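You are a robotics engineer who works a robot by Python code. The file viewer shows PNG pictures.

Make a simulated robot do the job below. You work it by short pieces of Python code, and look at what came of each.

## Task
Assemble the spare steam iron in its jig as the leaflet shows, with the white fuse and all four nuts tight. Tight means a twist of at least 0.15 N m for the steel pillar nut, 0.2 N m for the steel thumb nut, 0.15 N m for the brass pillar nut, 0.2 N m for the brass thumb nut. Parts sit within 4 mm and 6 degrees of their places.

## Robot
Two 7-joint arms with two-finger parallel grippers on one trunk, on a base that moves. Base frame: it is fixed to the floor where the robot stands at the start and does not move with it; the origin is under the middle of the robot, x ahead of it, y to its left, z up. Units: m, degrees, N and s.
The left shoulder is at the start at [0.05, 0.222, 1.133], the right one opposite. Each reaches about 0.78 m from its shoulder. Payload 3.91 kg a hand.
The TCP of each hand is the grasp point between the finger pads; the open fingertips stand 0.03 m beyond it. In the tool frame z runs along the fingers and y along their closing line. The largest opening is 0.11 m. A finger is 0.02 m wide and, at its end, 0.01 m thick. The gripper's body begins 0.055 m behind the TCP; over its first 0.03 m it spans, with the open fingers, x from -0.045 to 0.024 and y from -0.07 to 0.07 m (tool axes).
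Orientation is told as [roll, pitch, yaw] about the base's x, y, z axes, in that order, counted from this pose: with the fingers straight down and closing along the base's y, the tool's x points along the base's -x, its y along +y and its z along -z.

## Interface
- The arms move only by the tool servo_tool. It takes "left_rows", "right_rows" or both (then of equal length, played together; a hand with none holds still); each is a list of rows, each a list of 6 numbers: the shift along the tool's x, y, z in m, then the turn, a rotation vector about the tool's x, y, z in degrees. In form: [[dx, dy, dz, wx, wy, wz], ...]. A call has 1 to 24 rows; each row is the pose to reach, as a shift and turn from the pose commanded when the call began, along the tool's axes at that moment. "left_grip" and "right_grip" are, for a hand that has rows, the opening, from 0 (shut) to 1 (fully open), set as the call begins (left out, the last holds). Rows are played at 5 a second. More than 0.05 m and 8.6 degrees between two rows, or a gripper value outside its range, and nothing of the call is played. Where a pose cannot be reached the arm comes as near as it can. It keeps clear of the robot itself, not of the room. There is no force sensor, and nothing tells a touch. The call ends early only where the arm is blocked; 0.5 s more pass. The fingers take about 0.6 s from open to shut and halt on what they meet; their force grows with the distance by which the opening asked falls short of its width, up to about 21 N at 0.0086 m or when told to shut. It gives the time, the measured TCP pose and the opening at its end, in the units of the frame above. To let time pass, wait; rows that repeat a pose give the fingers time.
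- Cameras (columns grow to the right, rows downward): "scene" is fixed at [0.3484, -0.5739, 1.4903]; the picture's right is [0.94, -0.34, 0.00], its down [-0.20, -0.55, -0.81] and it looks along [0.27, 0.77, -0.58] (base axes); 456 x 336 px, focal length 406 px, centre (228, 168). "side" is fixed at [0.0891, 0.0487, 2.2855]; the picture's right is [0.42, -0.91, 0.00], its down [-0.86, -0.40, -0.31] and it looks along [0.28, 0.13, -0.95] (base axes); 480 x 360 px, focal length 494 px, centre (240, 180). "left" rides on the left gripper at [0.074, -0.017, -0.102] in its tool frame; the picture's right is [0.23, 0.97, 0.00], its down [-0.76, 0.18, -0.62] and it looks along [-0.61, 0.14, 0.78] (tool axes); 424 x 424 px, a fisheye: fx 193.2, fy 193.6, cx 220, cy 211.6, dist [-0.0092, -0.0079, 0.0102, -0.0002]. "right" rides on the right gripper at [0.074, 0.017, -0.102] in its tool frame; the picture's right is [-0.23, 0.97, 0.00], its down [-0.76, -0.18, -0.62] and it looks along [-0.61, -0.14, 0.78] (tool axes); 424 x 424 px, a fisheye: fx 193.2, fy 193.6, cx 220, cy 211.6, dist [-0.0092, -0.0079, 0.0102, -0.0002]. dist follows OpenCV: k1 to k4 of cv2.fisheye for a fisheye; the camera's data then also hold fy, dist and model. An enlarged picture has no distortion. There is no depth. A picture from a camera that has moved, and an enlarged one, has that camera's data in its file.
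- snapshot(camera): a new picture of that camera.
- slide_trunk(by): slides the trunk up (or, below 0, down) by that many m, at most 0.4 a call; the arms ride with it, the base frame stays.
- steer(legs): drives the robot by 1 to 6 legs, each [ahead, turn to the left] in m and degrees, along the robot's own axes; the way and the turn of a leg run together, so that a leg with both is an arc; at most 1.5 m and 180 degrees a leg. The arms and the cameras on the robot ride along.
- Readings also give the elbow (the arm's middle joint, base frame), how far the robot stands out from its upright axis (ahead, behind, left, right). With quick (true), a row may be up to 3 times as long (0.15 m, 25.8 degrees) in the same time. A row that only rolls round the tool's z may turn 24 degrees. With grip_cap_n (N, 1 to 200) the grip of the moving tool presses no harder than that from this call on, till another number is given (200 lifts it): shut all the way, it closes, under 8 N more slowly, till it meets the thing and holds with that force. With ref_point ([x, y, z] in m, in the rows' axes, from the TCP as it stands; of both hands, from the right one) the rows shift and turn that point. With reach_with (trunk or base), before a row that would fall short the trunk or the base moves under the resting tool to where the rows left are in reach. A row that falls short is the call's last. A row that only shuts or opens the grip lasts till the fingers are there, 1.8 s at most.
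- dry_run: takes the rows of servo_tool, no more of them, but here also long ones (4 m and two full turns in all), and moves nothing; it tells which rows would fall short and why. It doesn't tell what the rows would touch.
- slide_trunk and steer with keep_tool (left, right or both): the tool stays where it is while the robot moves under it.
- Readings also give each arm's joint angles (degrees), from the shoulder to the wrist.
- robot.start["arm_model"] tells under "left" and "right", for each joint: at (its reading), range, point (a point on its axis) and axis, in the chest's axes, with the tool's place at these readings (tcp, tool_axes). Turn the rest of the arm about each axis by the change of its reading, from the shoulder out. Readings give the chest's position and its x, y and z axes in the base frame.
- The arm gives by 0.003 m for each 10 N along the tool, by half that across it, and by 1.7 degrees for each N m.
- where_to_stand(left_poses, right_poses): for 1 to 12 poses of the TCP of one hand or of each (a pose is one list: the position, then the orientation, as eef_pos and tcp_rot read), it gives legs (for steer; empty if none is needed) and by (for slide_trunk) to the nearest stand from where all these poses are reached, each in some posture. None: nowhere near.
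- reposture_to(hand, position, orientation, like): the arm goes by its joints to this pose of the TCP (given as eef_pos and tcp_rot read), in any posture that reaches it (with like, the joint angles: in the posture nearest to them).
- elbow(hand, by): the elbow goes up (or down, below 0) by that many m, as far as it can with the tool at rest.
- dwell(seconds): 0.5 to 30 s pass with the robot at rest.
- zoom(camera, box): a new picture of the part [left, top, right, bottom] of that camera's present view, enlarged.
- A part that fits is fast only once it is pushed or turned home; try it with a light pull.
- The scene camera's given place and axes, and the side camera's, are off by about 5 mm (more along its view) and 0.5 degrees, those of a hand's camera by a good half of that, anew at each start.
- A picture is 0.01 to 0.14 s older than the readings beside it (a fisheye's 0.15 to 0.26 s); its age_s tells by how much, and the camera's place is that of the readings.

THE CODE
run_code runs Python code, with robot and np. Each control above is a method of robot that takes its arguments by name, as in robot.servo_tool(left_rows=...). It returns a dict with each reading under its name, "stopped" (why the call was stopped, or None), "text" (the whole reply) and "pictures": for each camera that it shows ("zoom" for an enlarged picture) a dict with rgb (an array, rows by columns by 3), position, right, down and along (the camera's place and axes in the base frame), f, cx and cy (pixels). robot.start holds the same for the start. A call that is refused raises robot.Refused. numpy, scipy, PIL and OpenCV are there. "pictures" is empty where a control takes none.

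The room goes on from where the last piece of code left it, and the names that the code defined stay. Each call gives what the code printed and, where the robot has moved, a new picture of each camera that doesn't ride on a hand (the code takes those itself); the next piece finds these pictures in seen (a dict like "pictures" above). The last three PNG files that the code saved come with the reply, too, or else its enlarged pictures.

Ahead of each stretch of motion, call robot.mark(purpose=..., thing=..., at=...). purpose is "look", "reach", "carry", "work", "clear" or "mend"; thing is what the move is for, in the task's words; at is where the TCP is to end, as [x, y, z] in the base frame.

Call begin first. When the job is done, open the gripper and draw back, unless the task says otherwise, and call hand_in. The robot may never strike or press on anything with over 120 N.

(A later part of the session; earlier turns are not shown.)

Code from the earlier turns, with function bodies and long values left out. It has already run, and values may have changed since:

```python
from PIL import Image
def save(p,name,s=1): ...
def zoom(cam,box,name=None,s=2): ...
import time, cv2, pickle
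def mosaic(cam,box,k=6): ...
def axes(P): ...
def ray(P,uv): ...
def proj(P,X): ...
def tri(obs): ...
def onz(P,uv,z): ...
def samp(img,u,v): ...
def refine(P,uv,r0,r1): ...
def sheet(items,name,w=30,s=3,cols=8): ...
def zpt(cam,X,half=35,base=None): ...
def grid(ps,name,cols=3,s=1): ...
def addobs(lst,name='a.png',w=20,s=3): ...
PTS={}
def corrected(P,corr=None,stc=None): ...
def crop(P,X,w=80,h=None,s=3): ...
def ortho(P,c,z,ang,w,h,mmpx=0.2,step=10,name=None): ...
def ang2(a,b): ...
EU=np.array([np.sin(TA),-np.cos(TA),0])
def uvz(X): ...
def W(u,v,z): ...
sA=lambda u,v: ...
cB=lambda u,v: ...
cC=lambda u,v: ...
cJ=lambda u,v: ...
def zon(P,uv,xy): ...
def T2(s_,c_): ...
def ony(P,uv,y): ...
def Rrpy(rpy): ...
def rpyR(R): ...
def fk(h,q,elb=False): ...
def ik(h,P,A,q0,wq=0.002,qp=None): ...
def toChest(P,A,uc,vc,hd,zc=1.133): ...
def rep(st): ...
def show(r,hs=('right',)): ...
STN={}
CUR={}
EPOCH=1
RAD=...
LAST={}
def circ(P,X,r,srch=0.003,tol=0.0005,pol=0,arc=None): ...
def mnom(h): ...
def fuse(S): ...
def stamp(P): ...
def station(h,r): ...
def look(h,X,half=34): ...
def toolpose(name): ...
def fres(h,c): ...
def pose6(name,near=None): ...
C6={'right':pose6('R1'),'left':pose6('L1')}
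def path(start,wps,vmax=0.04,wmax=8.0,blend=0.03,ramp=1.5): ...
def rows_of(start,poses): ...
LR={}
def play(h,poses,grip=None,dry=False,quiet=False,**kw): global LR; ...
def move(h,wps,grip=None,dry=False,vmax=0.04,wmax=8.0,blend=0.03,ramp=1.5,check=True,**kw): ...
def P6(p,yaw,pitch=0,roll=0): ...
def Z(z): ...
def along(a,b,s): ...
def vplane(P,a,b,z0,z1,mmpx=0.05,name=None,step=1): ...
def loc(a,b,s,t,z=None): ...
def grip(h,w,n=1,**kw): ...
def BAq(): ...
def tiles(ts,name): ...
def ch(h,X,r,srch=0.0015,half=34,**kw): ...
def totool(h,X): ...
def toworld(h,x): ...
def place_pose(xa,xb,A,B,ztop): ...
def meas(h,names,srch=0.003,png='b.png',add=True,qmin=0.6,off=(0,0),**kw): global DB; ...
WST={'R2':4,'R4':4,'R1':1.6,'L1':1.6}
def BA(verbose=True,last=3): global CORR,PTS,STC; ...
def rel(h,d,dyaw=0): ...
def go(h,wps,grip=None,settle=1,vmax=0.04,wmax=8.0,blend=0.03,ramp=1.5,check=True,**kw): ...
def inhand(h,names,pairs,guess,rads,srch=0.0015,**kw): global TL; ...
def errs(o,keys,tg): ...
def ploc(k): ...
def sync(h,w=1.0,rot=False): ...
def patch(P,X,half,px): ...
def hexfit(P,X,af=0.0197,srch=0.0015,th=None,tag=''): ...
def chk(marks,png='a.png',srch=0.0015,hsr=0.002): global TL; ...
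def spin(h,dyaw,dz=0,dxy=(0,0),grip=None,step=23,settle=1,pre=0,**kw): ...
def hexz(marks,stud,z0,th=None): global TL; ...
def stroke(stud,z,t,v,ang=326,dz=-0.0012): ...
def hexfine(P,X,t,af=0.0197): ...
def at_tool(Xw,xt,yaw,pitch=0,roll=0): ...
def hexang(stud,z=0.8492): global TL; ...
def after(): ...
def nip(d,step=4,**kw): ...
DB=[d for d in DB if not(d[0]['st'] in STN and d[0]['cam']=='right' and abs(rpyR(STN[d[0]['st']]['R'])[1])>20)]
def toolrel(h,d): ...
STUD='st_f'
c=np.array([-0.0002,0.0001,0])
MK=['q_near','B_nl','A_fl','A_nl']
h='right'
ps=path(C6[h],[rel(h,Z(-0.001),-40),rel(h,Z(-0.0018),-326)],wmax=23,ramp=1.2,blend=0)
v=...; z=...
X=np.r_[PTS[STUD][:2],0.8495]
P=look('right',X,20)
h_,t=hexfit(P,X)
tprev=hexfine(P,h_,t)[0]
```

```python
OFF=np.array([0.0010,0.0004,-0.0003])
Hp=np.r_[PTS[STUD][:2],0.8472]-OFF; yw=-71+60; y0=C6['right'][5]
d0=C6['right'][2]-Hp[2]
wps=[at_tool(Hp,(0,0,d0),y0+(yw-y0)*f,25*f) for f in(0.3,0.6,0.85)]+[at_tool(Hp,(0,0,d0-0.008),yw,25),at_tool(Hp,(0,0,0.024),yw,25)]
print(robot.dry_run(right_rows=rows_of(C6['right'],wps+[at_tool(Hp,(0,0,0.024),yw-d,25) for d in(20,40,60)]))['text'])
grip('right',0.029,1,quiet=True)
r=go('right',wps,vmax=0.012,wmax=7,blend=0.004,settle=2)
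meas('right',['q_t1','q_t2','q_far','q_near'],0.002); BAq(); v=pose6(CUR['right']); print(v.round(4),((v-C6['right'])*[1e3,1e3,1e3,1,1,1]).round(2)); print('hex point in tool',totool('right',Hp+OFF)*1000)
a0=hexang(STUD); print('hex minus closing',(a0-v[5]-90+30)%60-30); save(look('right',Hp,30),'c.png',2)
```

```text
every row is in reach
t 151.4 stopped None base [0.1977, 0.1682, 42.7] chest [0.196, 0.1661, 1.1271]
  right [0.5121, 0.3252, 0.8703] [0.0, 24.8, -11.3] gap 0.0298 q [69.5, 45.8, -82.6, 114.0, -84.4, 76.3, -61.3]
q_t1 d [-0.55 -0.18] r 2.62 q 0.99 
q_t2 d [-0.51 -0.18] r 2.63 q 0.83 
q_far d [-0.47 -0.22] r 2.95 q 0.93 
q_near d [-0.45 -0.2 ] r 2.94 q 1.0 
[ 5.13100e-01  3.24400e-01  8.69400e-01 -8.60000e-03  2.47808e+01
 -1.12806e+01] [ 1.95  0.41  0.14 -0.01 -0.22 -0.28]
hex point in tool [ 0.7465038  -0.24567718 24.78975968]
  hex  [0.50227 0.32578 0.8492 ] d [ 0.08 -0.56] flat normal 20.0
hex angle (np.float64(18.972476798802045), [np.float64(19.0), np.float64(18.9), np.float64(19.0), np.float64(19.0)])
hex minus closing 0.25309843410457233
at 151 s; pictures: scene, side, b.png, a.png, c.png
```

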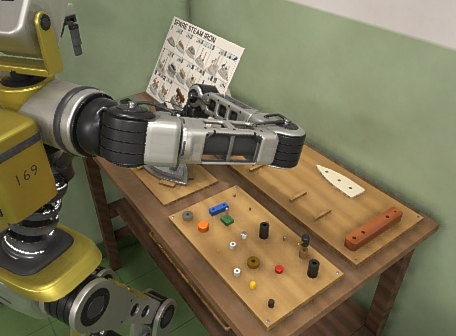

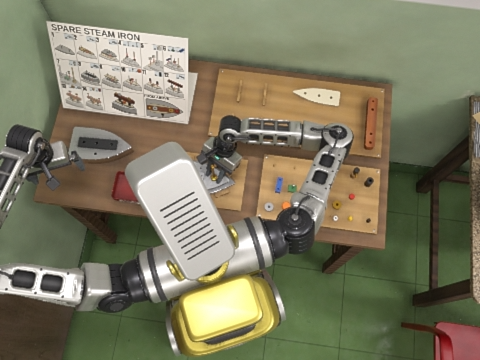

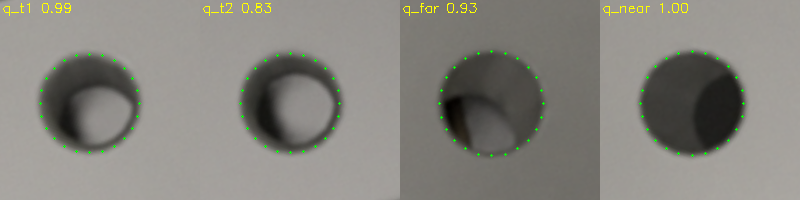

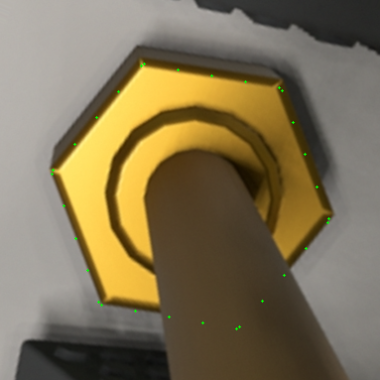

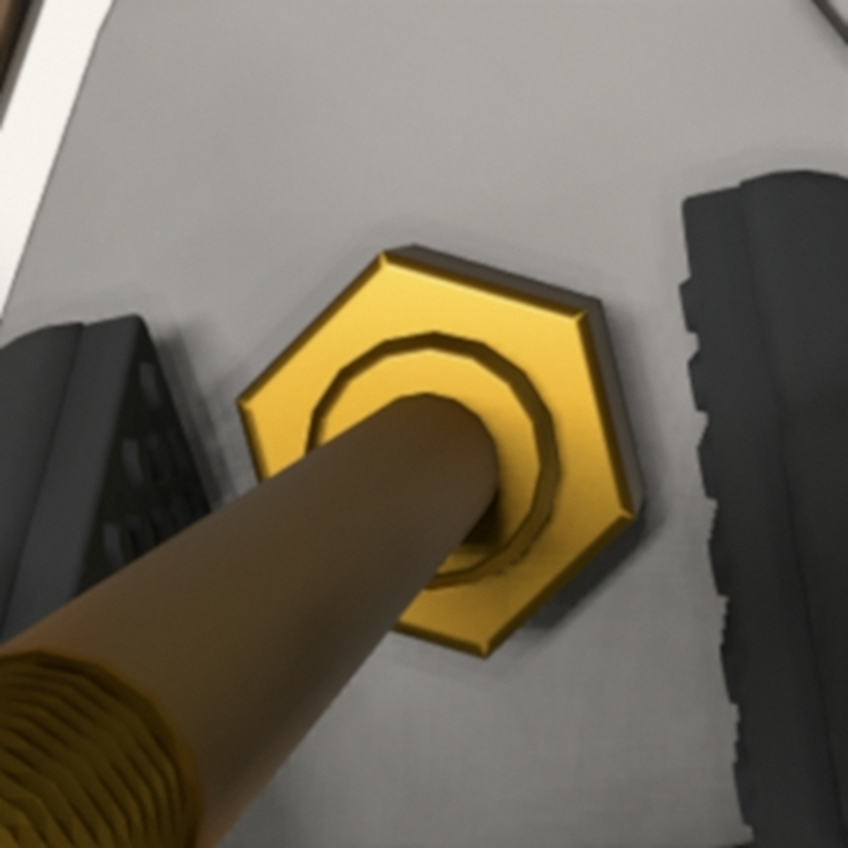

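```python
XP=totool('right',np.r_[PTS[STUD][:2]+[0,-0.0003],0.8472]); PIV=C6['right'][:3]+Rrpy(C6['right'][3:])@XP
r=grip('right',0,1,grip_cap_n=16)
r=nip(55,step=5)
def after():
    meas('right',['q_t1','q_t2','q_far','q_near'],0.002); BAq(); v=pose6(CUR['right']); print(v.round(4),((v-C6['right'])*[1e3,1e3,1e3,1,1,1]).round(2))
    a=hexang(STUD); print('hex minus closing axis',round((a-v[5]-90+30)%60-30,2)); return a
a2=after(); save(look('right',Hp,30),'c.png',2)
```

```text
t 152.3 stopped None base [0.1977, 0.1682, 42.7] chest [0.196, 0.1659, 1.1271]
  right [0.5122, 0.3248, 0.8704] [0.0, 24.8, -11.1] gap 0.02 q [69.5, 45.8, -82.6, 114.0, -84.3, 76.4, -61.4]
t 155.0 stopped None base [0.1977, 0.1682, 42.7] chest [0.1958, 0.1655, 1.1279]
  right [0.5061, 0.3171, 0.8695] [0.3, 25.1, -65.8] gap 0.0199 q [63.9, 54.5, -82.4, 132.5, -113.3, 65.0, 6.4]
q_t1 d [-0.43  0.19] r 2.64 q 1.0 
q_t2 d [-0.39  0.12] r 2.64 q 0.89 
q_far d [-0.38  0.18] r 2.94 q 0.93 
q_near d [-0.4   0.08] r 2.93 q 1.0 
[  0.5068   0.316    0.8694   0.3252  25.0338 -65.7624] [1.67 0.35 0.17 0.33 0.03 0.24]
  hex  [0.5017  0.32586 0.8492 ] d [-0.48 -0.48] flat normal 26.0
hex angle (np.float64(26.6046043153751), [np.float64(26.7), np.float64(26.5)])
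hex minus closing axis 2.37
at 155 s; pictures: scene, side, b.png, a.png, c.png
```

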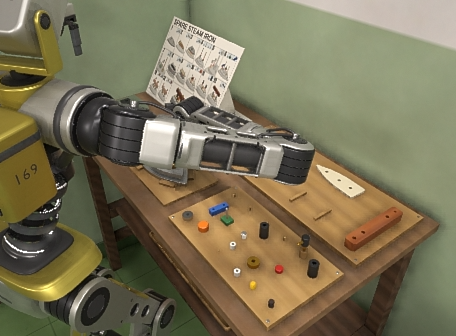

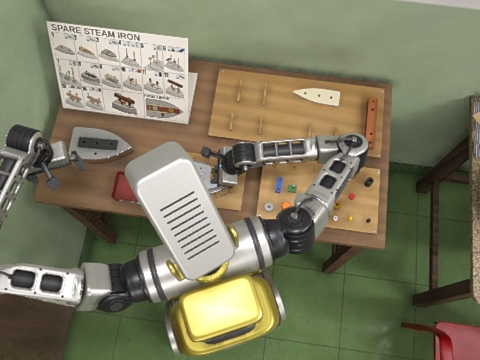

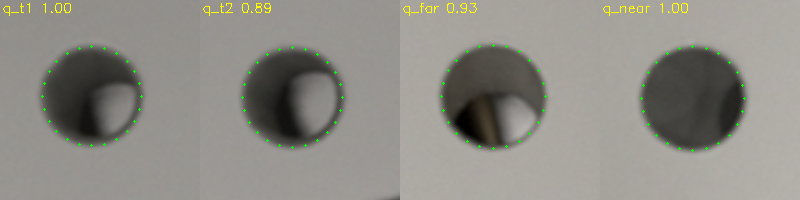

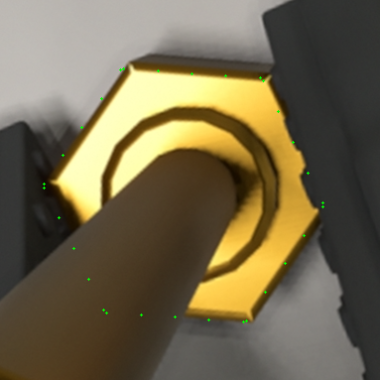

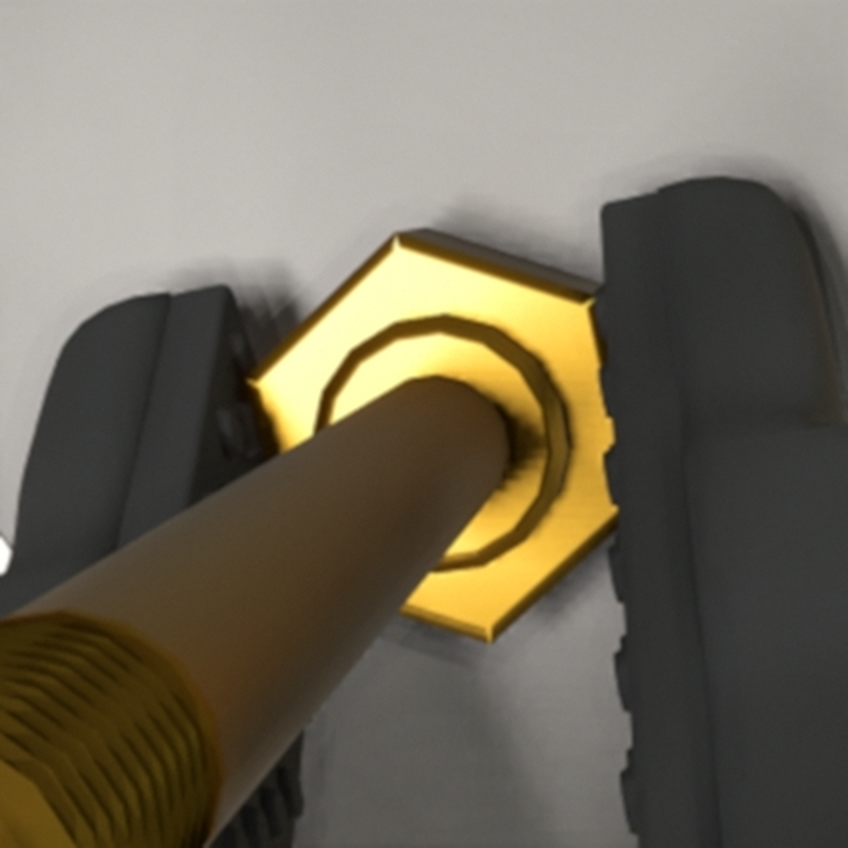

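```python
r=nip(12,step=4); a2=after()
```

```text
t 156.1 stopped None base [0.1977, 0.1682, 42.7] chest [0.1958, 0.1655, 1.1279]
  right [0.5043, 0.3167, 0.8687] [0.4, 25.1, -77.6] gap 0.0203 q [61.8, 53.4, -81.7, 135.7, -122.0, 68.5, 23.1]
q_t1 d [-0.43 -0.02] r 2.62 q 1.0 
q_t2 d [-0.46  0.01] r 2.63 q 0.93 
q_far d [-0.55 -0.01] r 2.94 q 1.0 
q_near d [-0.39 -0.03] r 2.92 q 1.0 
[  0.5044   0.3157   0.869    0.4745  25.1325 -77.5039] [ 1.42  0.88 -0.22  0.47  0.13  0.5 ]
  hex  [0.50168 0.32611 0.8492 ] d [-0.48 -0.24] flat normal 16.0
hex angle (np.float64(16.031238319521165), [np.float64(15.6), np.float64(16.2), np.float64(16.0)])
hex minus closing axis 3.54
at 156 s; pictures: scene, side, b.png, a.png
```

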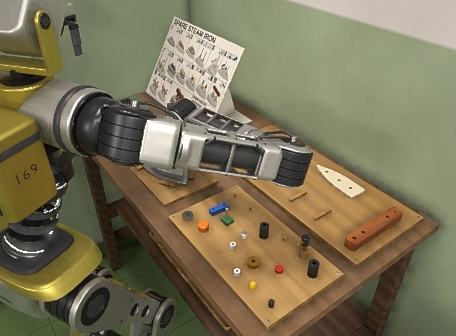

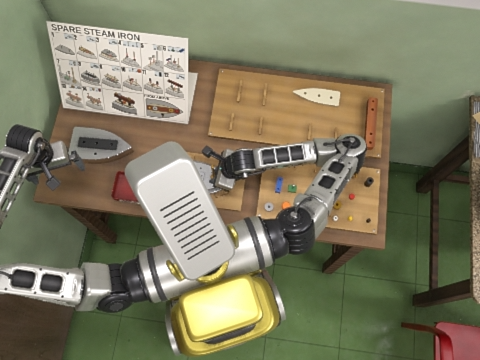

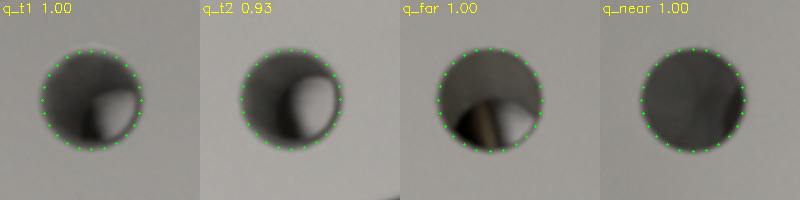

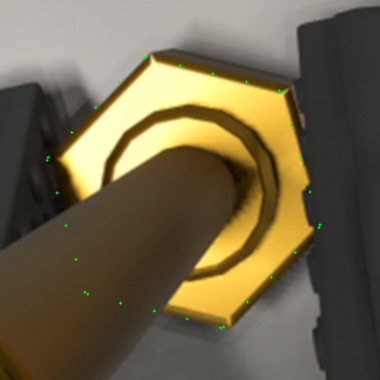

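```python
b=toolrel('right',(0,0,-0.08)); b[:3]+=EU*0.015; b[4]=18
robot.mark(purpose='clear',thing='brass pillar nut',at=list(map(float,b[:3])))
grip('right',0.03,1,quiet=True,grip_cap_n=200)
r=go('right',[toolrel('right',(0,0,-0.04)),b],vmax=0.025,settle=0)
def drive(legs,prev):
    """steer, and carry the commanded poses along with the base"""
    global EPOCH,LR
    r=robot.steer(legs=legs); LR=r; show(r,('left','right')); EPOCH+=1
    for h in('left','right'):
        d=np.array(r[h+'_eef_pos'])-np.array(prev[h+'_eef_pos']); C6[h]=C6[h].copy(); C6[h][:2]+=d[:2]
        C6[h][5]+=((r[h+'_tcp_rot'][2]-prev[h+'_tcp_rot'][2]+180)%360-180)
    return r
robot.mark(purpose='reach',thing='white bead',at=list(map(float,PTS['bead1']+Z(0.022))))
r=drive([[-0.095,0]],r)
print(C6)
```

```text
t 158.2 stopped None base [0.1977, 0.1682, 42.7] chest [0.1958, 0.1656, 1.1274]
  right [0.5153, 0.2686, 0.9415] [0.0, 18.0, -78.3] gap 0.0299 q [74.1, 60.4, -74.8, 142.7, -100.5, 80.4, 22.4]
t 159.1 stopped None base [0.1243, 0.0999, 42.9] chest [0.1228, 0.0971, 1.1295]
  left [0.2, 0.5772, 1.1117] [0.0, -0.4, 42.8] gap 0.1103 q [-22.2, 128.0, 35.9, 106.3, -54.5, 87.5, -145.3]
  right [0.4414, 0.2001, 0.942] [0.2, 18.1, -78.3] gap 0.0299 q [74.1, 60.5, -74.8, 142.8, -100.6, 80.3, 22.4]
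{'right': array([  0.4405037 ,   0.19891419,   0.94175601,   0.        ,
        18.        , -78.        ]), 'left': array([ 1.99299615e-01,  5.77027984e-01,  1.11001359e+00,  8.01335021e-03,
       -6.52634620e-02,  4.27061976e+01])}
at 159 s; pictures: scene, side
```

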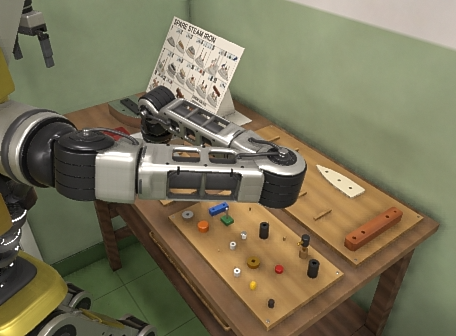

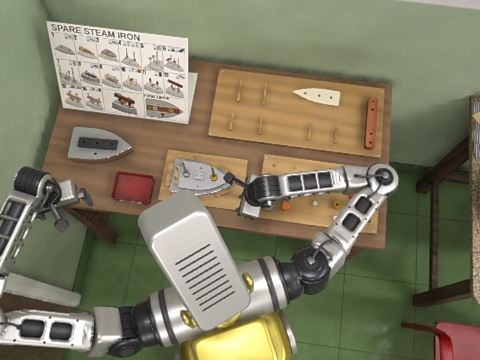

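```python
ZB=PTS['A_nl'][2]-0.001; print(ZB,PTS['bead1'],PTS['bead2'])
XG=np.array([-0.002,0,0.0271])
def hoverpose(k,zg,yaw,pitch,xg,dz): return at_tool(np.r_[PTS[k][:2],zg+dz],xg,yaw,pitch)
H=hoverpose('bead1',ZB+0.008,-73,-20,XG,0.025); via=H.copy(); via[:3]+=-EU*0.03+Z(0.035)
r=go('right',[via,H],grip=0.026,settle=2,grip_cap_n=200)
RAD.update(thermo=.002,fuse=.0055)
meas('right',['bead1','blue1','blue2','tn_s','A_nl','A_fl','sp1'],0.002); BA(last=1); sync('right')
save(STN[CUR['right']]['B'],'c.png',2)
grid([look('right',PTS[k]-Z(0.005),18) for k in('bead1','fuse','thermo')],'a.png')
```

```text
0.8129676102717238 [0.56361135 0.01067869 0.82491144] [ 0.54633701 -0.06265346  0.82492282]
t 161.9 stopped None base [0.1243, 0.0999, 42.9] chest [0.1244, 0.0997, 1.1285]
  right [0.5638, 0.024, 0.8704] [0.1, -19.9, -73.2] gap 0.0261 q [67.1, 80.1, -84.5, 132.9, -108.3, 99.8, -10.2]
bead1 d [1.32 0.25] r 2.97 q 0.92 
blue1 d [1.19 0.56] r 2.91 q 1.0 
blue2 d [1.14 0.47] r 2.93 q 1.0 
tn_s d [1.06 0.3 ] r 4.24 q 0.71 
A_nl d [-1.99  1.99] r 2.2 q 1.0 NO
A_fl d [-1.99  1.99] r 2.2 q 1.0 NO
sp1 d [1.51 0.49] r 4.49 q 0.9 
cost 71.4 n 316
right mount [  72.81   19.88 -103.76] [-0.02  0.22 -0.22] sd [0.1 0.3 0.3]
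R45 [-0.93 -0.36 -0.15] [ 0.    0.01 -0.06]
sync [ 2.05  1.81 -0.52] [ 0.11  0.09 -0.18]
at 162 s; pictures: scene, side, b.png, c.png, a.png
```

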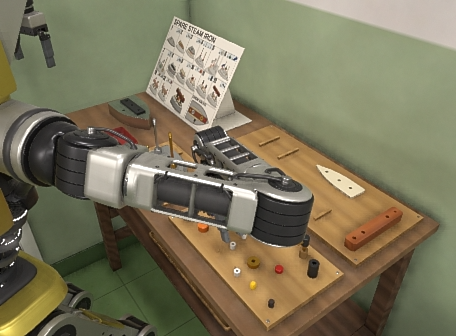

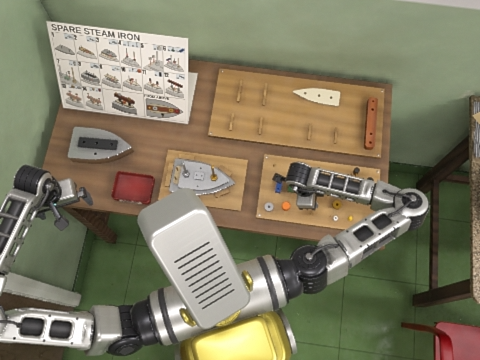

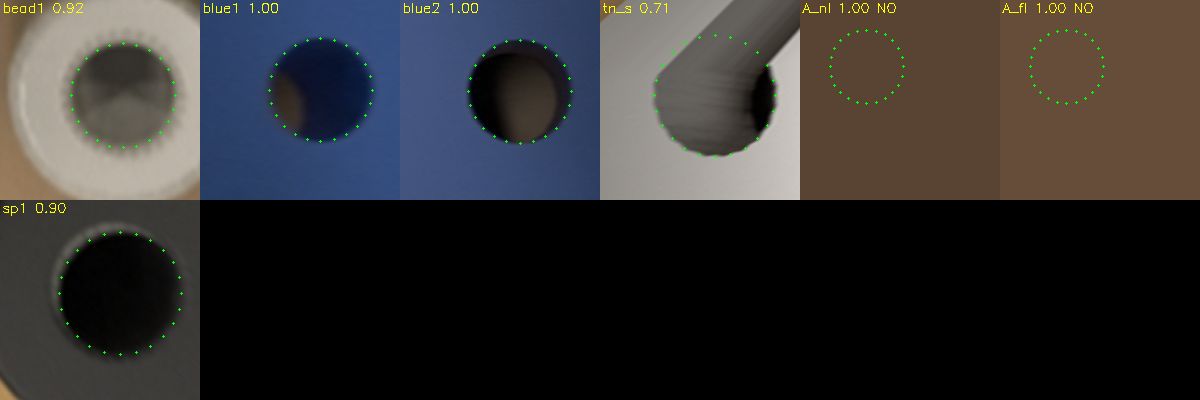

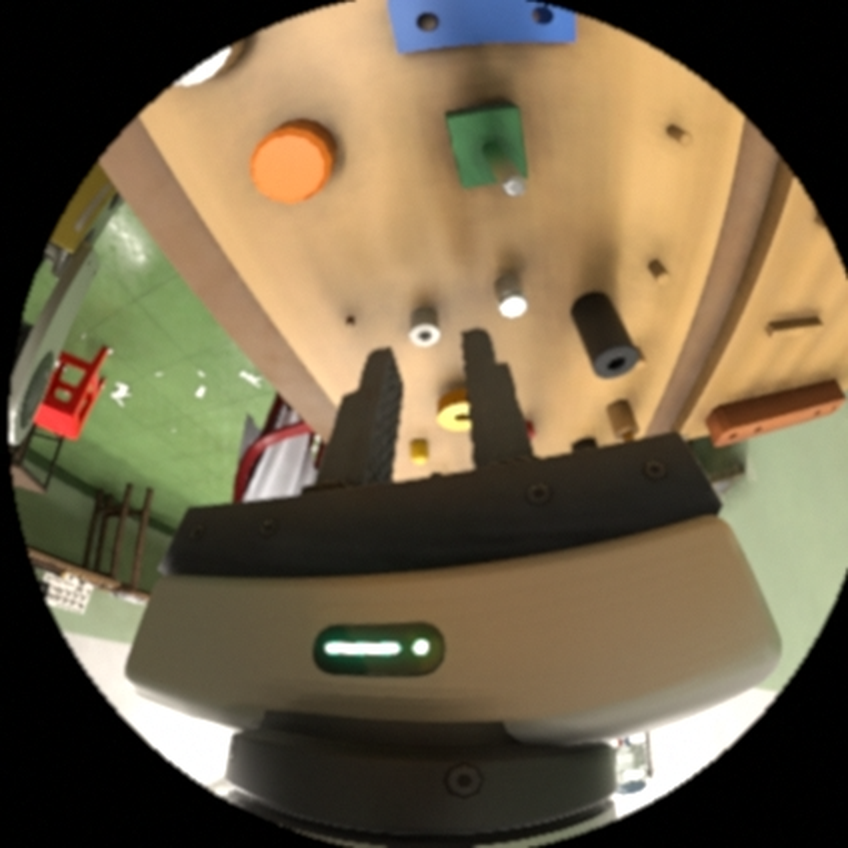

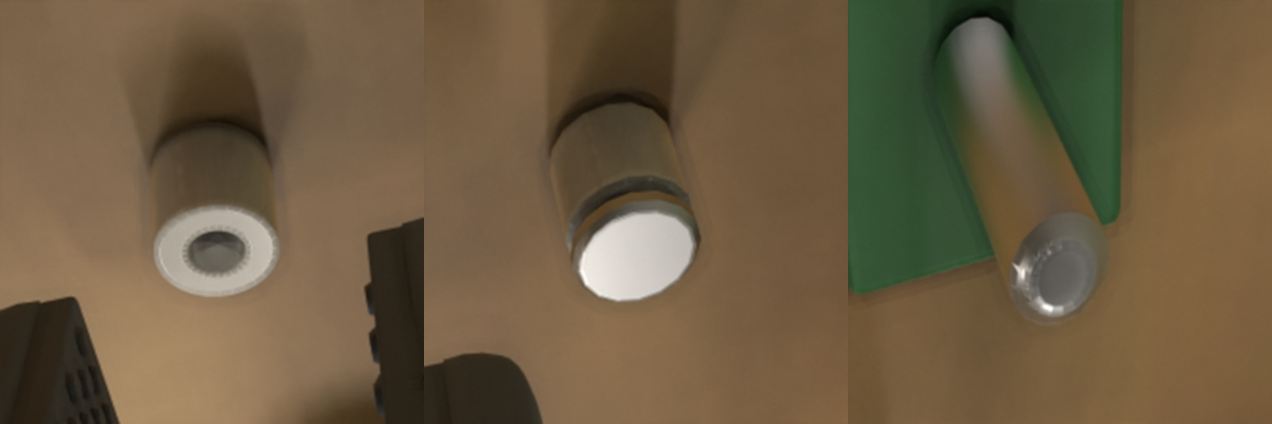

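```python
DB=[d for d in DB if not(d[1]=='tn_s' and d[0]['st']==CUR['right'])]
def inview(P,X,r):
    uv=proj(corrected(P),np.array(X)+np.array([[r,0,0],[-r,0,0],[0,r,0],[0,-r,0]])); return uv.min()>2 and uv.max()<422
def meas(h,names,srch=0.003,png='b.png',add=True,qmin=0.7,off=(0,0),**kw):
    global DB
    ts=[]; out={}
    for k in names:
        X0=PTS[k]+np.r_[off,0]; P=look(h,X0)
        if not inview(P,X0,RAD[k]+0.001): print(k,'out of view'); continue
        X,rr,q,t=circ(P,X0,RAD[k],srch,**{**KW.get(k,{}),**kw}); ok=q>=qmin and abs(rr-RAD[k])<0.0004 and np.abs(X-X0).max()<srch-0.00005
        uv=proj(corrected(P),X); out[k]=X; LAST[k]=(P,k,uv,0.6 if k[0] not in 'AB' else 1.5)
        if add: DB=[d for d in DB if not(d[1]==k and d[0]['st']==P['st'])]
        if ok and add: DB.append(LAST[k])
        cv2.putText(t,f'{k} {q:.2f}'+('' if ok else ' NO'),(2,12),0,0.45,(255,255,0),1); ts.append(t)
        print(k,'d',np.round((X-PTS[k])[:2]*1000,2),'r',round(rr*1000,2),'q',round(q,2),'' if ok else 'NO')
    if png and ts: tiles(ts,png)
    return out
KW={'pin_n':dict(tol=0.0003),'pin_f':dict(tol=0.0003)}
RAD.update(fuse=.0057,thermo=.0019,dial=.012)
meas('right',['fuse','thermo','dial'],0.001,tol=0.0007); BAq()
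G=hoverpose('bead1',ZB+0.008,-73,-20,XG,0)
r=go('right',[G],vmax=0.012,settle=0); r=grip('right',0,2); station('right',r)
meas('right',['fuse','thermo','sp1','dial'],0.0015,png=None); BA(last=1); print(pose6(CUR['right']).round(4),C6['right'].round(4))
TL=[]; X=ch('right',PTS['bead1'],.0029,half=18); HX=totool('right',X); print(HX*1000); tiles(TL,'a.png'); save(look('right',PTS['bead1']-Z(.005),18),'c.png',2)
```

```text
fuse d [-0.2   0.73] r 5.72 q 0.5 NO
thermo d [ 0.14 -0.41] r 1.96 q 0.44 NO
dial d [-0.15  1.1 ] r 11.94 q 0.32 NO
t 163.0 stopped None base [0.1243, 0.0999, 42.9] chest [0.1244, 0.0997, 1.1285]
  right [0.5613, 0.023, 0.8463] [0.1, -19.9, -73.3] gap 0.0261 q [64.0, 79.3, -86.5, 131.5, -112.0, 96.5, -9.4]
t 163.8 stopped None base [0.1243, 0.0999, 42.9] chest [0.1244, 0.0997, 1.1285]
  right [0.5613, 0.023, 0.8463] [0.1, -19.9, -73.3] gap 0.0117 q [64.0, 79.2, -86.5, 131.5, -112.0, 96.5, -9.4]
fuse d [-0.4   0.61] r 5.82 q 0.6 NO
thermo d [ 0.24 -0.69] r 1.94 q 0.76 
sp1 d [-0.04 -0.13] r 4.49 q 0.82 
dial d [0.41 0.8 ] r 12.52 q 0.85 NO
cost 71.2 n 317
right mount [  72.82   19.87 -103.79] [-0.02  0.23 -0.22] sd [0.1 0.3 0.3]
R46 [-0.05  0.17  0.02] [-0. -0.  0.]
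[ 5.61000e-01  2.24000e-02  8.46400e-01  6.75000e-02 -1.99571e+01
 -7.32378e+01] [ 5.606e-01  2.140e-02  8.457e-01  0.000e+00 -2.000e+01 -7.300e+01]
  circ [0.56461 0.0098  0.82493] d [ 0.78 -0.89] r 3.28 q 0.72
[-4.9883544  -0.17303004 24.66816419]
at 164 s; pictures: scene, side, b.png, a.png, c.png
```

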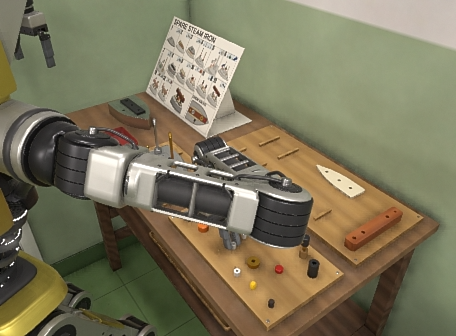

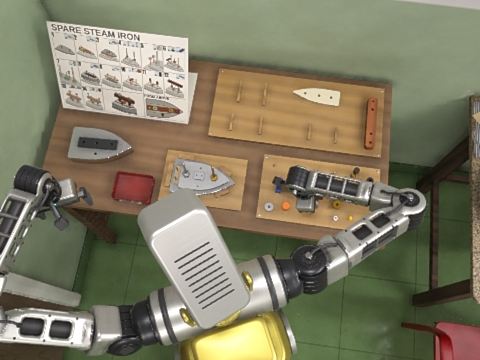

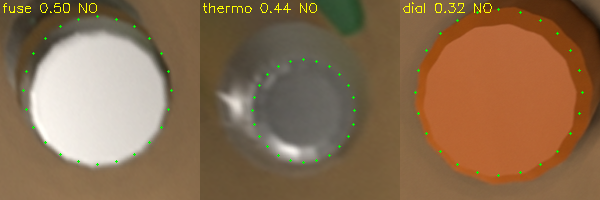

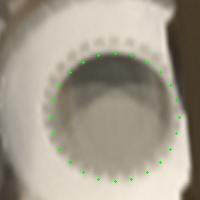

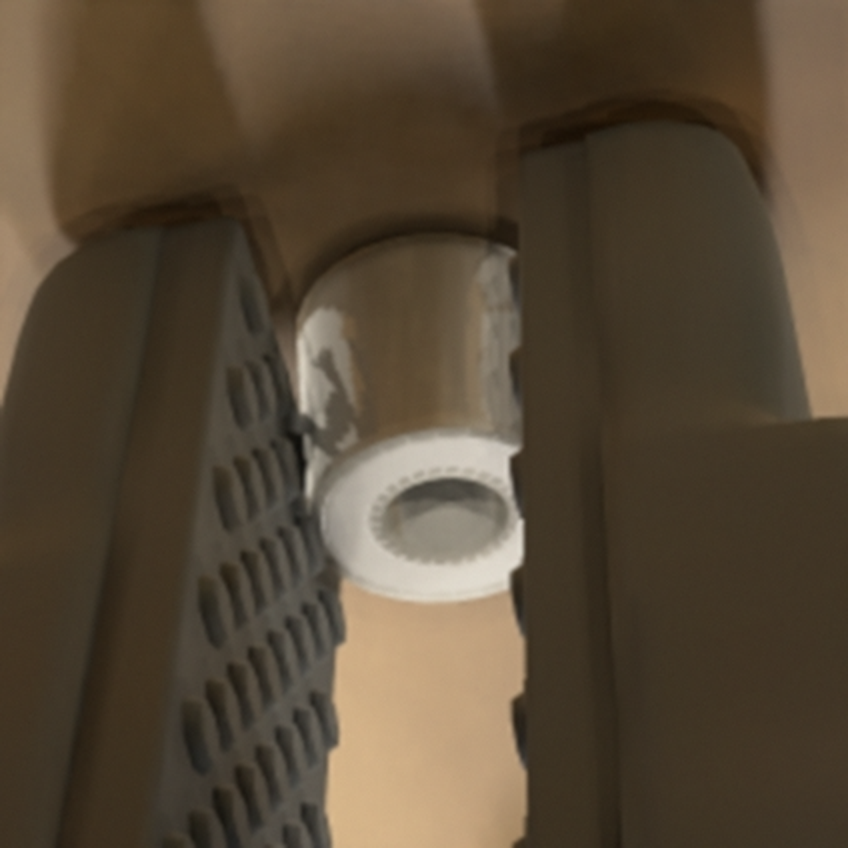

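```python
DB=[d for d in DB if not(d[1]=='thermo' and d[0]['st']==CUR['right'])]
RAD.update(fuse=.0052,thermo=.0015,dial=.011)
cpos=corrected(STN[CUR['right']]['B'])['position']; dd=(X-cpos); dd/=np.linalg.norm(dd[:2])
HX=totool('right',X-dd*0.0005); print(HX*1000, PTS['pin_n'],PTS['pin_f'])
def over(h,H,zc,back=0.014,lift=0.05):
    """lift, cross the pillars with the TCP at zc, come down on H"""
    up=rel(h,Z(lift)); a=H.copy(); a[:3]=W(-0.09,uvz(H[:3])[1],zc); a[5]=(up[5]+H[5]*3)/4
    b=H.copy(); b[2]=zc; b[:3]-=EU*back; return [up,a,b,H]
H=at_tool(PTS['pin_n']+Z(0.012+0.005),HX,-73,-20); print(H)
robot.mark(purpose='carry',thing='white bead',at=list(map(float,H[:3]-Z(0.029))))
r=go('right',over('right',H,1.0),blend=0.025,ramp=2,settle=2)
save(STN[CUR['right']]['B'],'c.png',2); save(look('right',PTS['pin_n']+Z(0.005),22),'a.png',2)
meas('right',['pin_n','pin_f','q_far','q_near','B_nl'],0.003,add=False);
```

```text
[-4.66050891 -0.08859451 24.12691769] [0.45233476 0.43488092 0.84813952] [0.4810199  0.44380057 0.8481295 ]
[  0.44872644   0.44698623   0.88621742   0.         -20.
 -73.        ]
t 167.9 stopped None base [0.1243, 0.0999, 42.9] chest [0.1235, 0.0986, 1.1273]
  right [0.4515, 0.4489, 0.886] [0.2, -19.9, -73.3] gap 0.0117 q [90.2, -13.8, -108.5, 44.5, -79.0, 97.0, -7.1]
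pin_n d [-3.22 -3.03] r 1.3 q 0.65 NO
pin_f d [ 0.64 -2.33] r 1.28 q 0.85 
q_far d [ 0.99 -2.33] r 2.84 q 0.94 
q_near d [ 0.62 -2.45] r 2.84 q 0.97 
B_nl d [ 2.71 -1.58] r 3.42 q 0.78
at 168 s; pictures: scene, side, c.png, a.png, b.png
```

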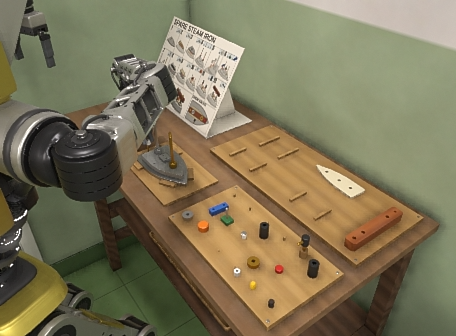

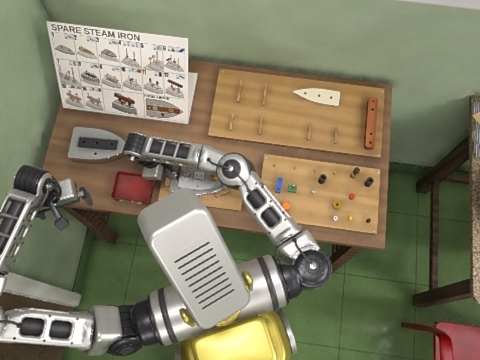

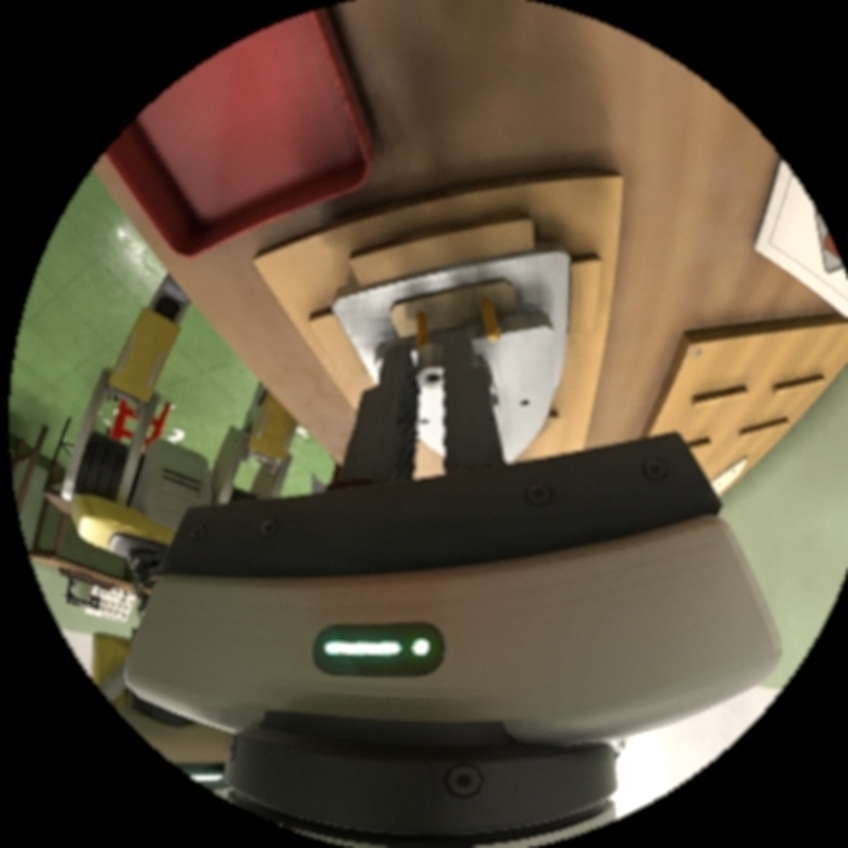

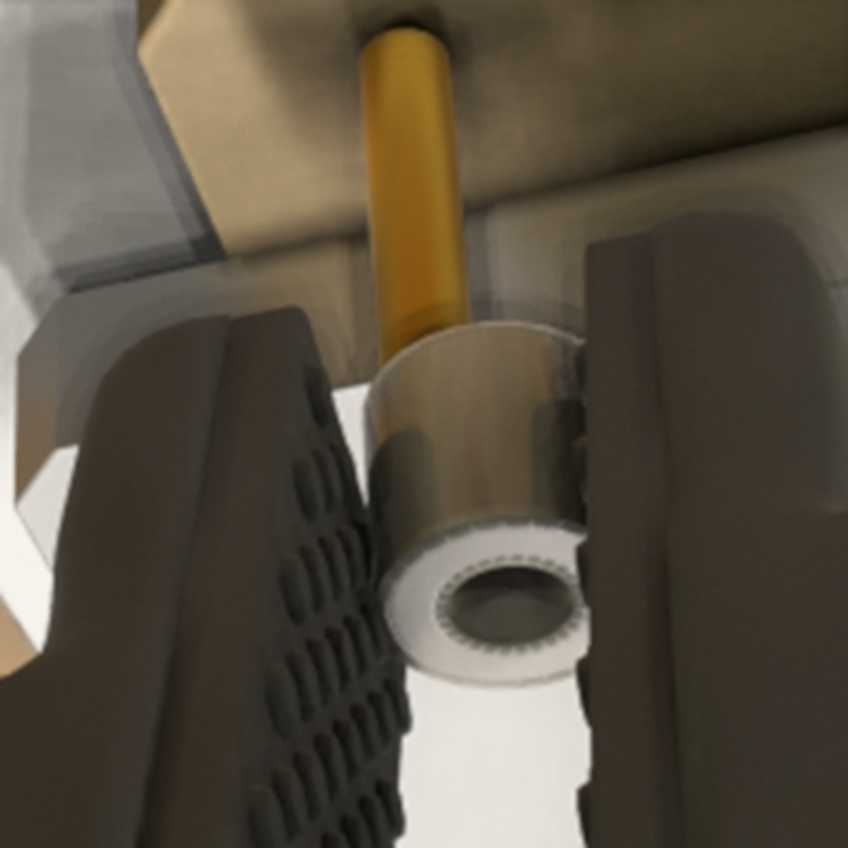

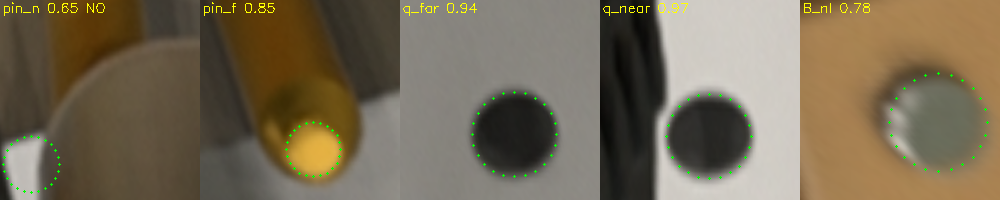

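```python
for k in('pin_f','q_far','q_near','B_nl'): DB.append(LAST[k])
WST[CUR['right']]=2
BA(last=1); v=pose6(CUR['right']); print(v.round(4),((v-C6['right'])*[1e3,1e3,1e3,1,1,1]).round(2))
S=STN[CUR['right']]; print(S['pos'],S['rawcam'][0]-S['Rf']@mnom('right')[0])
TL=[]; X=ch('right',toworld('right',HX),.003,half=18,srch=0.001,tol=0.0003); print('in hand',totool('right',X)*1000,'err',(X-PTS['pin_n'])*1000)
P=look('right',PTS['pin_n']-Z(0.005),26)
def overlay(P,circs,name=None,s=2):
    Q=corrected(P); im=cv2.resize(P['rgb'],None,fx=s,fy=s,interpolation=cv2.INTER_CUBIC); a=np.linspace(0,2*np.pi,36,endpoint=False)
    for X,rr,col in circs:
        for u in proj(Q,np.array(X)+rr*np.c_[np.cos(a),np.sin(a),0*a])*s: cv2.circle(im,(int(u[0]),int(u[1])),1,col,-1)
    if name: Image.fromarray(im).save(name)
    return {'rgb':im}
overlay(P,[(X,.003,(0,255,0)),(X,.0065,(0,255,0)),(X-Z(.012),.0065,(0,255,0)),(PTS['pin_n'],.00115,(255,0,0)),(PTS['pin_n']-Z(.002),.0024,(255,0,0)),(PTS['pin_n']-Z(.0245),.0024,(255,0,0))],'a.png')
tiles(TL,'b.png')
```

```text
cost 74.5 n 320
right mount [  72.82   19.89 -103.83] [-0.02  0.22 -0.23] sd [0.1 0.3 0.3]
R47 [ 0.05  0.98 -0.94] [ 0.    0.05 -0.1 ]
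[  0.4517   0.4491   0.8855   0.1358 -19.9118 -73.2871] [ 3.02  2.14 -0.72  0.14  0.09 -0.29]
[0.4515 0.4489 0.886 ] [0.45237774 0.44744503 0.88688836]
  circ [0.45521 0.43742 0.8644 ] d [-0.13  0.37] r 2.99 q 0.97
in hand [-4.29750139 -0.10298522 23.99539201] err [ 2.85788985  2.52859818 15.91792562]
at 168 s; pictures: a.png, b.png
```

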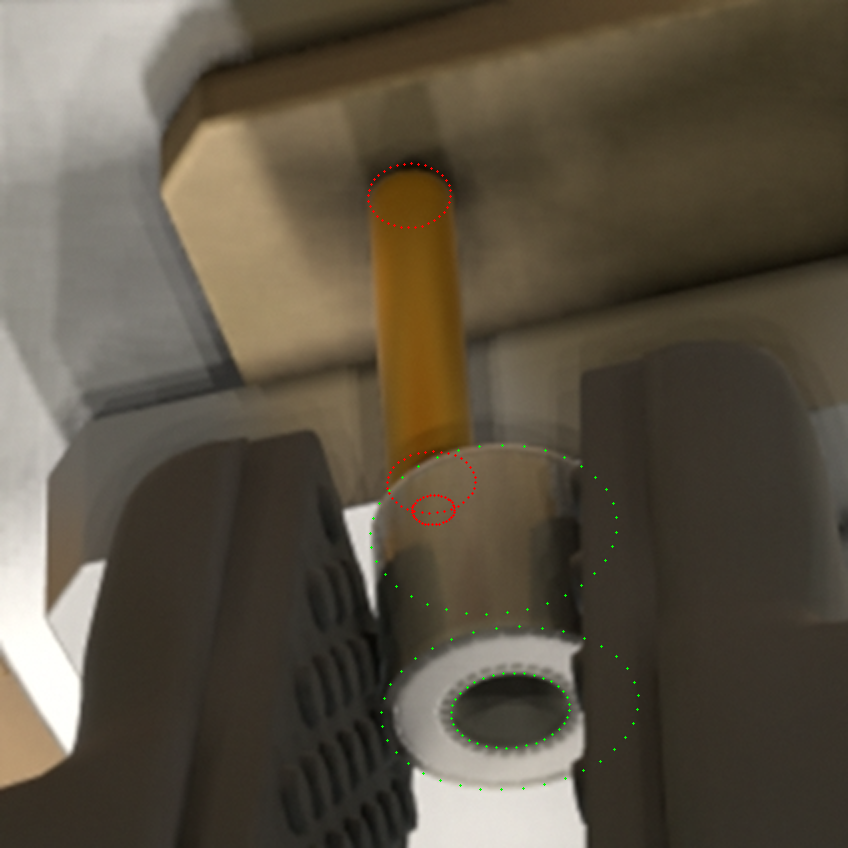

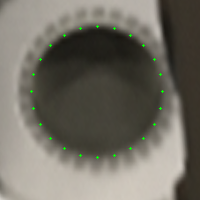

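```python
HX=totool('right',X); e=X-PTS['pin_n']
r=go('right',[rel('right',np.r_[-e[:2],-0.0015])],vmax=0.003,ramp=1,settle=2)
def beadchk(pin,marks,rad=.003):
    global TL
    meas('right',marks,0.003,png=None); WST[CUR['right']]=1.6; BA(last=1); v=pose6(CUR['right']); print(v.round(4),((v-C6['right'])*[1e3,1e3,1e3,1,1,1]).round(2))
    TL=[]; X=ch('right',toworld('right',HX),rad,half=18,srch=0.001,tol=0.0003); print('in hand',(totool('right',X)*1000).round(2),'err',((X-PTS[pin])*1000).round(2))
    P=look('right',PTS[pin]-Z(0.005),26)
    overlay(P,[(X,.003,(0,255,0)),(X,.0065,(0,255,0)),(X-Z(.012),.0065,(0,255,0)),(PTS[pin],.00115,(255,0,0)),(PTS[pin]-Z(.002),.0024,(255,0,0)),(PTS[pin]-Z(.0245),.0024,(255,0,0))],'a.png')
    return X
X=beadchk('pin_n',['pin_f','q_far','q_near','B_nl'])
```

```text
t 169.0 stopped None base [0.1243, 0.0999, 42.9] chest [0.1235, 0.0986, 1.1273]
  right [0.4488, 0.4457, 0.8843] [0.1, -19.9, -73.3] gap 0.0117 q [90.4, -13.1, -108.4, 46.3, -79.0, 96.8, -6.0]
pin_f d [-0.96 -0.2 ] r 1.24 q 0.89 
q_far d [-1.14  0.18] r 2.8 q 0.99 
q_near d [-0.88  0.2 ] r 2.81 q 0.96 
B_nl d [-0.71  0.07] r 3.35 q 0.81 
cost 76.1 n 324
right mount [  72.83   19.9  -103.83] [-0.03  0.22 -0.23] sd [0.1 0.3 0.3]
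R48 [0.85 0.36 0.21] [-0.02 -0.01 -0.01]
[ 4.48900e-01  4.46600e-01  8.84800e-01  6.20000e-02 -1.99464e+01
 -7.32382e+01] [ 3.08  2.12  0.09  0.06  0.05 -0.24]
  circ [0.45244 0.43484 0.86372] d [ 0.04 -0.01] r 2.99 q 0.96
in hand [-4.32 -0.07 24.  ] err [ 0.1  -0.06 15.16]
at 169 s; pictures: scene, side, a.png
```

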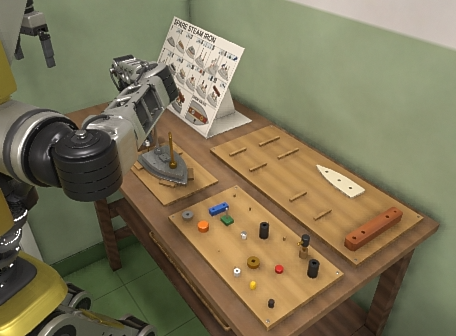

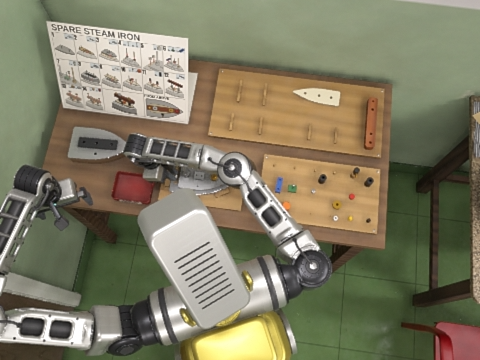

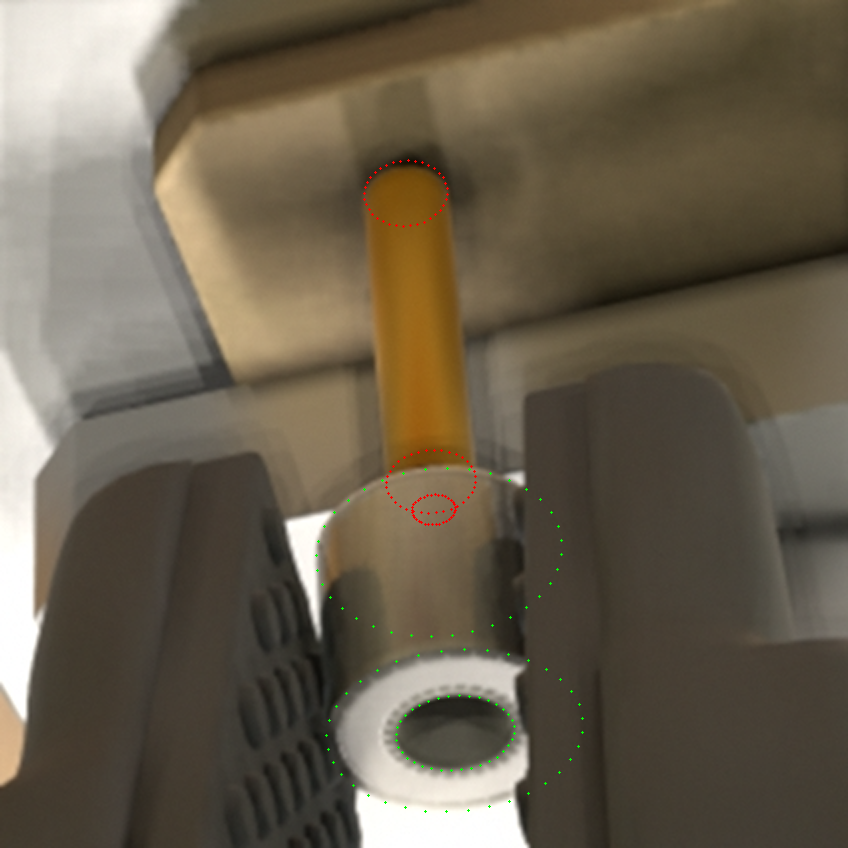

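```python
ZQ=PTS['q_far'][2]; dz=ZQ-X[2]; print(ZQ,dz)
r=go('right',[rel('right',Z(dz))],vmax=0.005,ramp=2.5,settle=2)
meas('right',['pin_n','pin_f','q_far','q_near','B_nl'],0.003,png=None); BA(last=1); v=pose6(CUR['right']); print(v.round(4),((v-C6['right'])*[1e3,1e3,1e3,1,1,1]).round(2))
X=toworld('right',HX); print(X,(X-PTS['pin_n'])*1000)
P=look('right',PTS['pin_n']-Z(0.015),26); overlay(P,[(X,.0065,(0,255,0)),(X-Z(.012),.0065,(0,255,0)),(np.r_[PTS['pin_n'][:2],ZQ-.012],.0065,(255,0,0))],'a.png');
```

```text
0.8357753211699154 -0.027944913335887445
t 171.1 stopped None base [0.1243, 0.0999, 42.9] chest [0.1235, 0.0986, 1.1273]
  right [0.4479, 0.4465, 0.8562] [0.1, -19.9, -73.3] gap 0.0117 q [87.2, -14.1, -109.9, 44.2, -80.3, 94.6, -6.6]
pin_n d [-0.17 -0.55] r 1.24 q 0.94 
pin_f d [-0.2  -0.43] r 1.23 q 0.94 
q_far d [-0.13 -0.31] r 2.79 q 0.94 
q_near d [-0.03 -0.3 ] r 2.78 q 0.94 
B_nl d [0.14 0.04] r 3.43 q 0.78 
cost 77.5 n 329
right mount [  72.85   19.91 -103.85] [-0.03  0.22 -0.24] sd [0.1 0.3 0.3]
R49 [ 0.22  0.25 -0.06] [-0.   -0.   -0.02]
[ 4.48500e-01  4.45900e-01  8.56900e-01  4.40000e-02 -1.99561e+01
 -7.32108e+01] [ 2.59  1.41  0.16  0.04  0.04 -0.21]
[0.45191319 0.43413416 0.83584899] [ -0.40362051  -0.7585596  -12.85762101]
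at 171 s; pictures: scene, side, a.png
```

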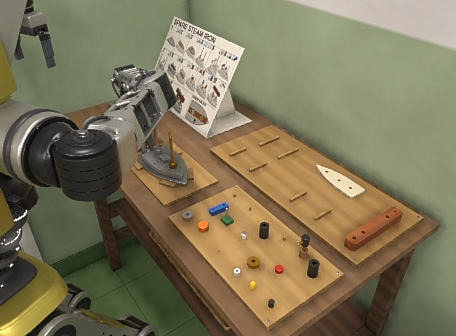

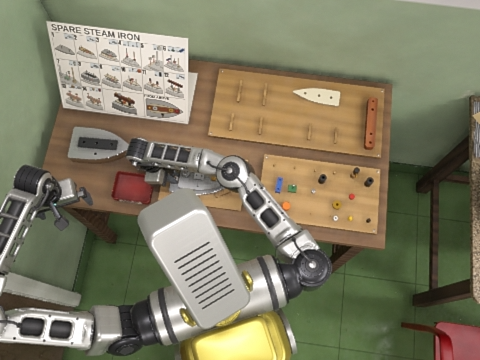

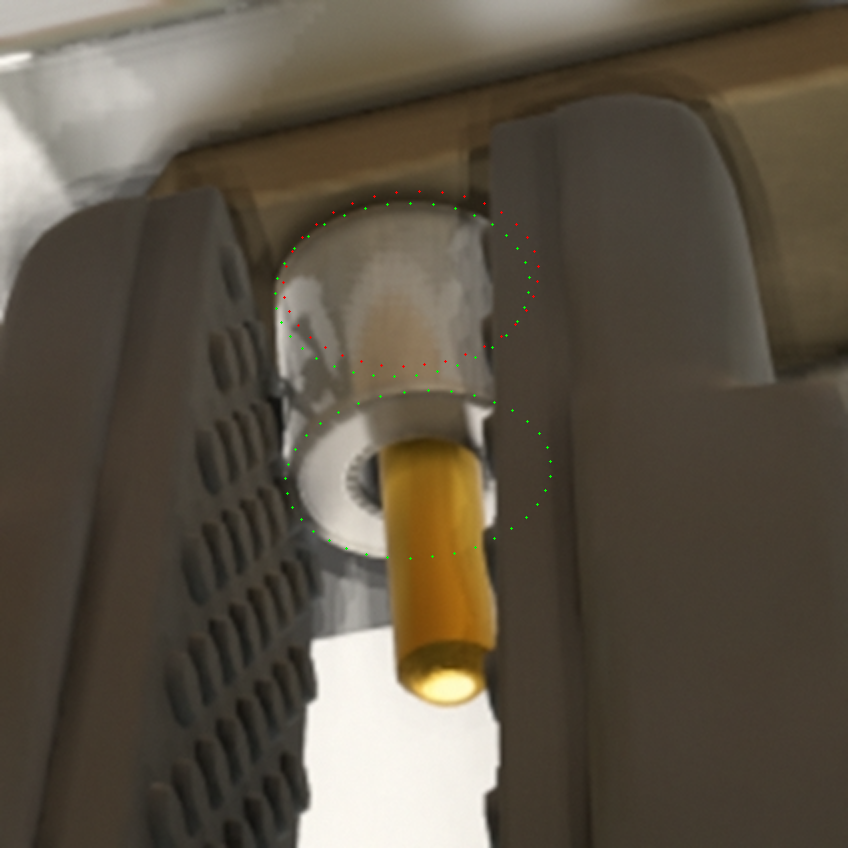

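```python
def back_over(h,H,zc,back=0.014,pre=0.035):
    a=rel(h,Z(0.03)); b=C6[h].copy(); b[2]=zc; b[:3]-=EU*back
    c=b.copy(); c[:3]=W(-0.09,uvz(b[:3])[1],zc); c[5]=(b[5]*3+H[5])/4; d=H.copy(); d[2]+=pre; d[:3]-=EU*0.015
    return [a,b,c,d,H]
robot.mark(purpose='clear',thing='white bead',at=list(map(float,rel('right',Z(0.14))[:3])))
grip('right',0.02,1,quiet=True)
OFFA=np.array([0.0004,0.001,0.0005]); OFFP=np.array([0.003,0.0021,0.0])
H=hoverpose('bead2',ZB+0.008,-100,-20,XG,0.022); H[:3]-=OFFA
robot.mark(purpose='reach',thing='white bead',at=list(map(float,H[:3]-Z(0.022))))
r=go('right',back_over('right',H,1.0),blend=0.025,settle=2)
meas('right',['bead2','tn_b','sp1','fuse','dial','thermo'],0.002); BA(last=1); v=pose6(CUR['right']); print(v.round(4),((v-C6['right'])*[1e3,1e3,1e3,1,1,1]).round(2))
save(STN[CUR['right']]['B'],'c.png',2)
```

```text
t 176.0 stopped None base [0.1243, 0.0999, 42.9] chest [0.1234, 0.0985, 1.1276]
  right [0.5477, -0.0518, 0.8671] [0.2, -20.2, -100.6] gap 0.0198 q [100.4, 97.6, -119.8, 134.5, -104.4, 97.3, 2.1]
bead2 d [ 0.32 -0.33] r 3.02 q 0.69 NO
tn_b d [ 0.27 -0.3 ] r 4.24 q 1.0 
sp1 d [ 0.29 -0.35] r 4.52 q 0.99 
fuse d [ 0.11 -0.57] r 5.34 q 1.0 
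dial out of view
thermo out of view
cost 77.9 n 332
right mount [  72.87   19.9  -103.89] [-0.03  0.23 -0.24] sd [0.1 0.2 0.3]
R50 [-0.19  0.24 -0.03] [ 0.  0. -0.]
[ 5.474000e-01 -5.190000e-02  8.669000e-01  1.754000e-01 -2.019290e+01
 -1.004729e+02] [-0.79  0.78 -0.34  0.18 -0.19 -0.47]
at 176 s; pictures: scene, side, b.png, c.png
```

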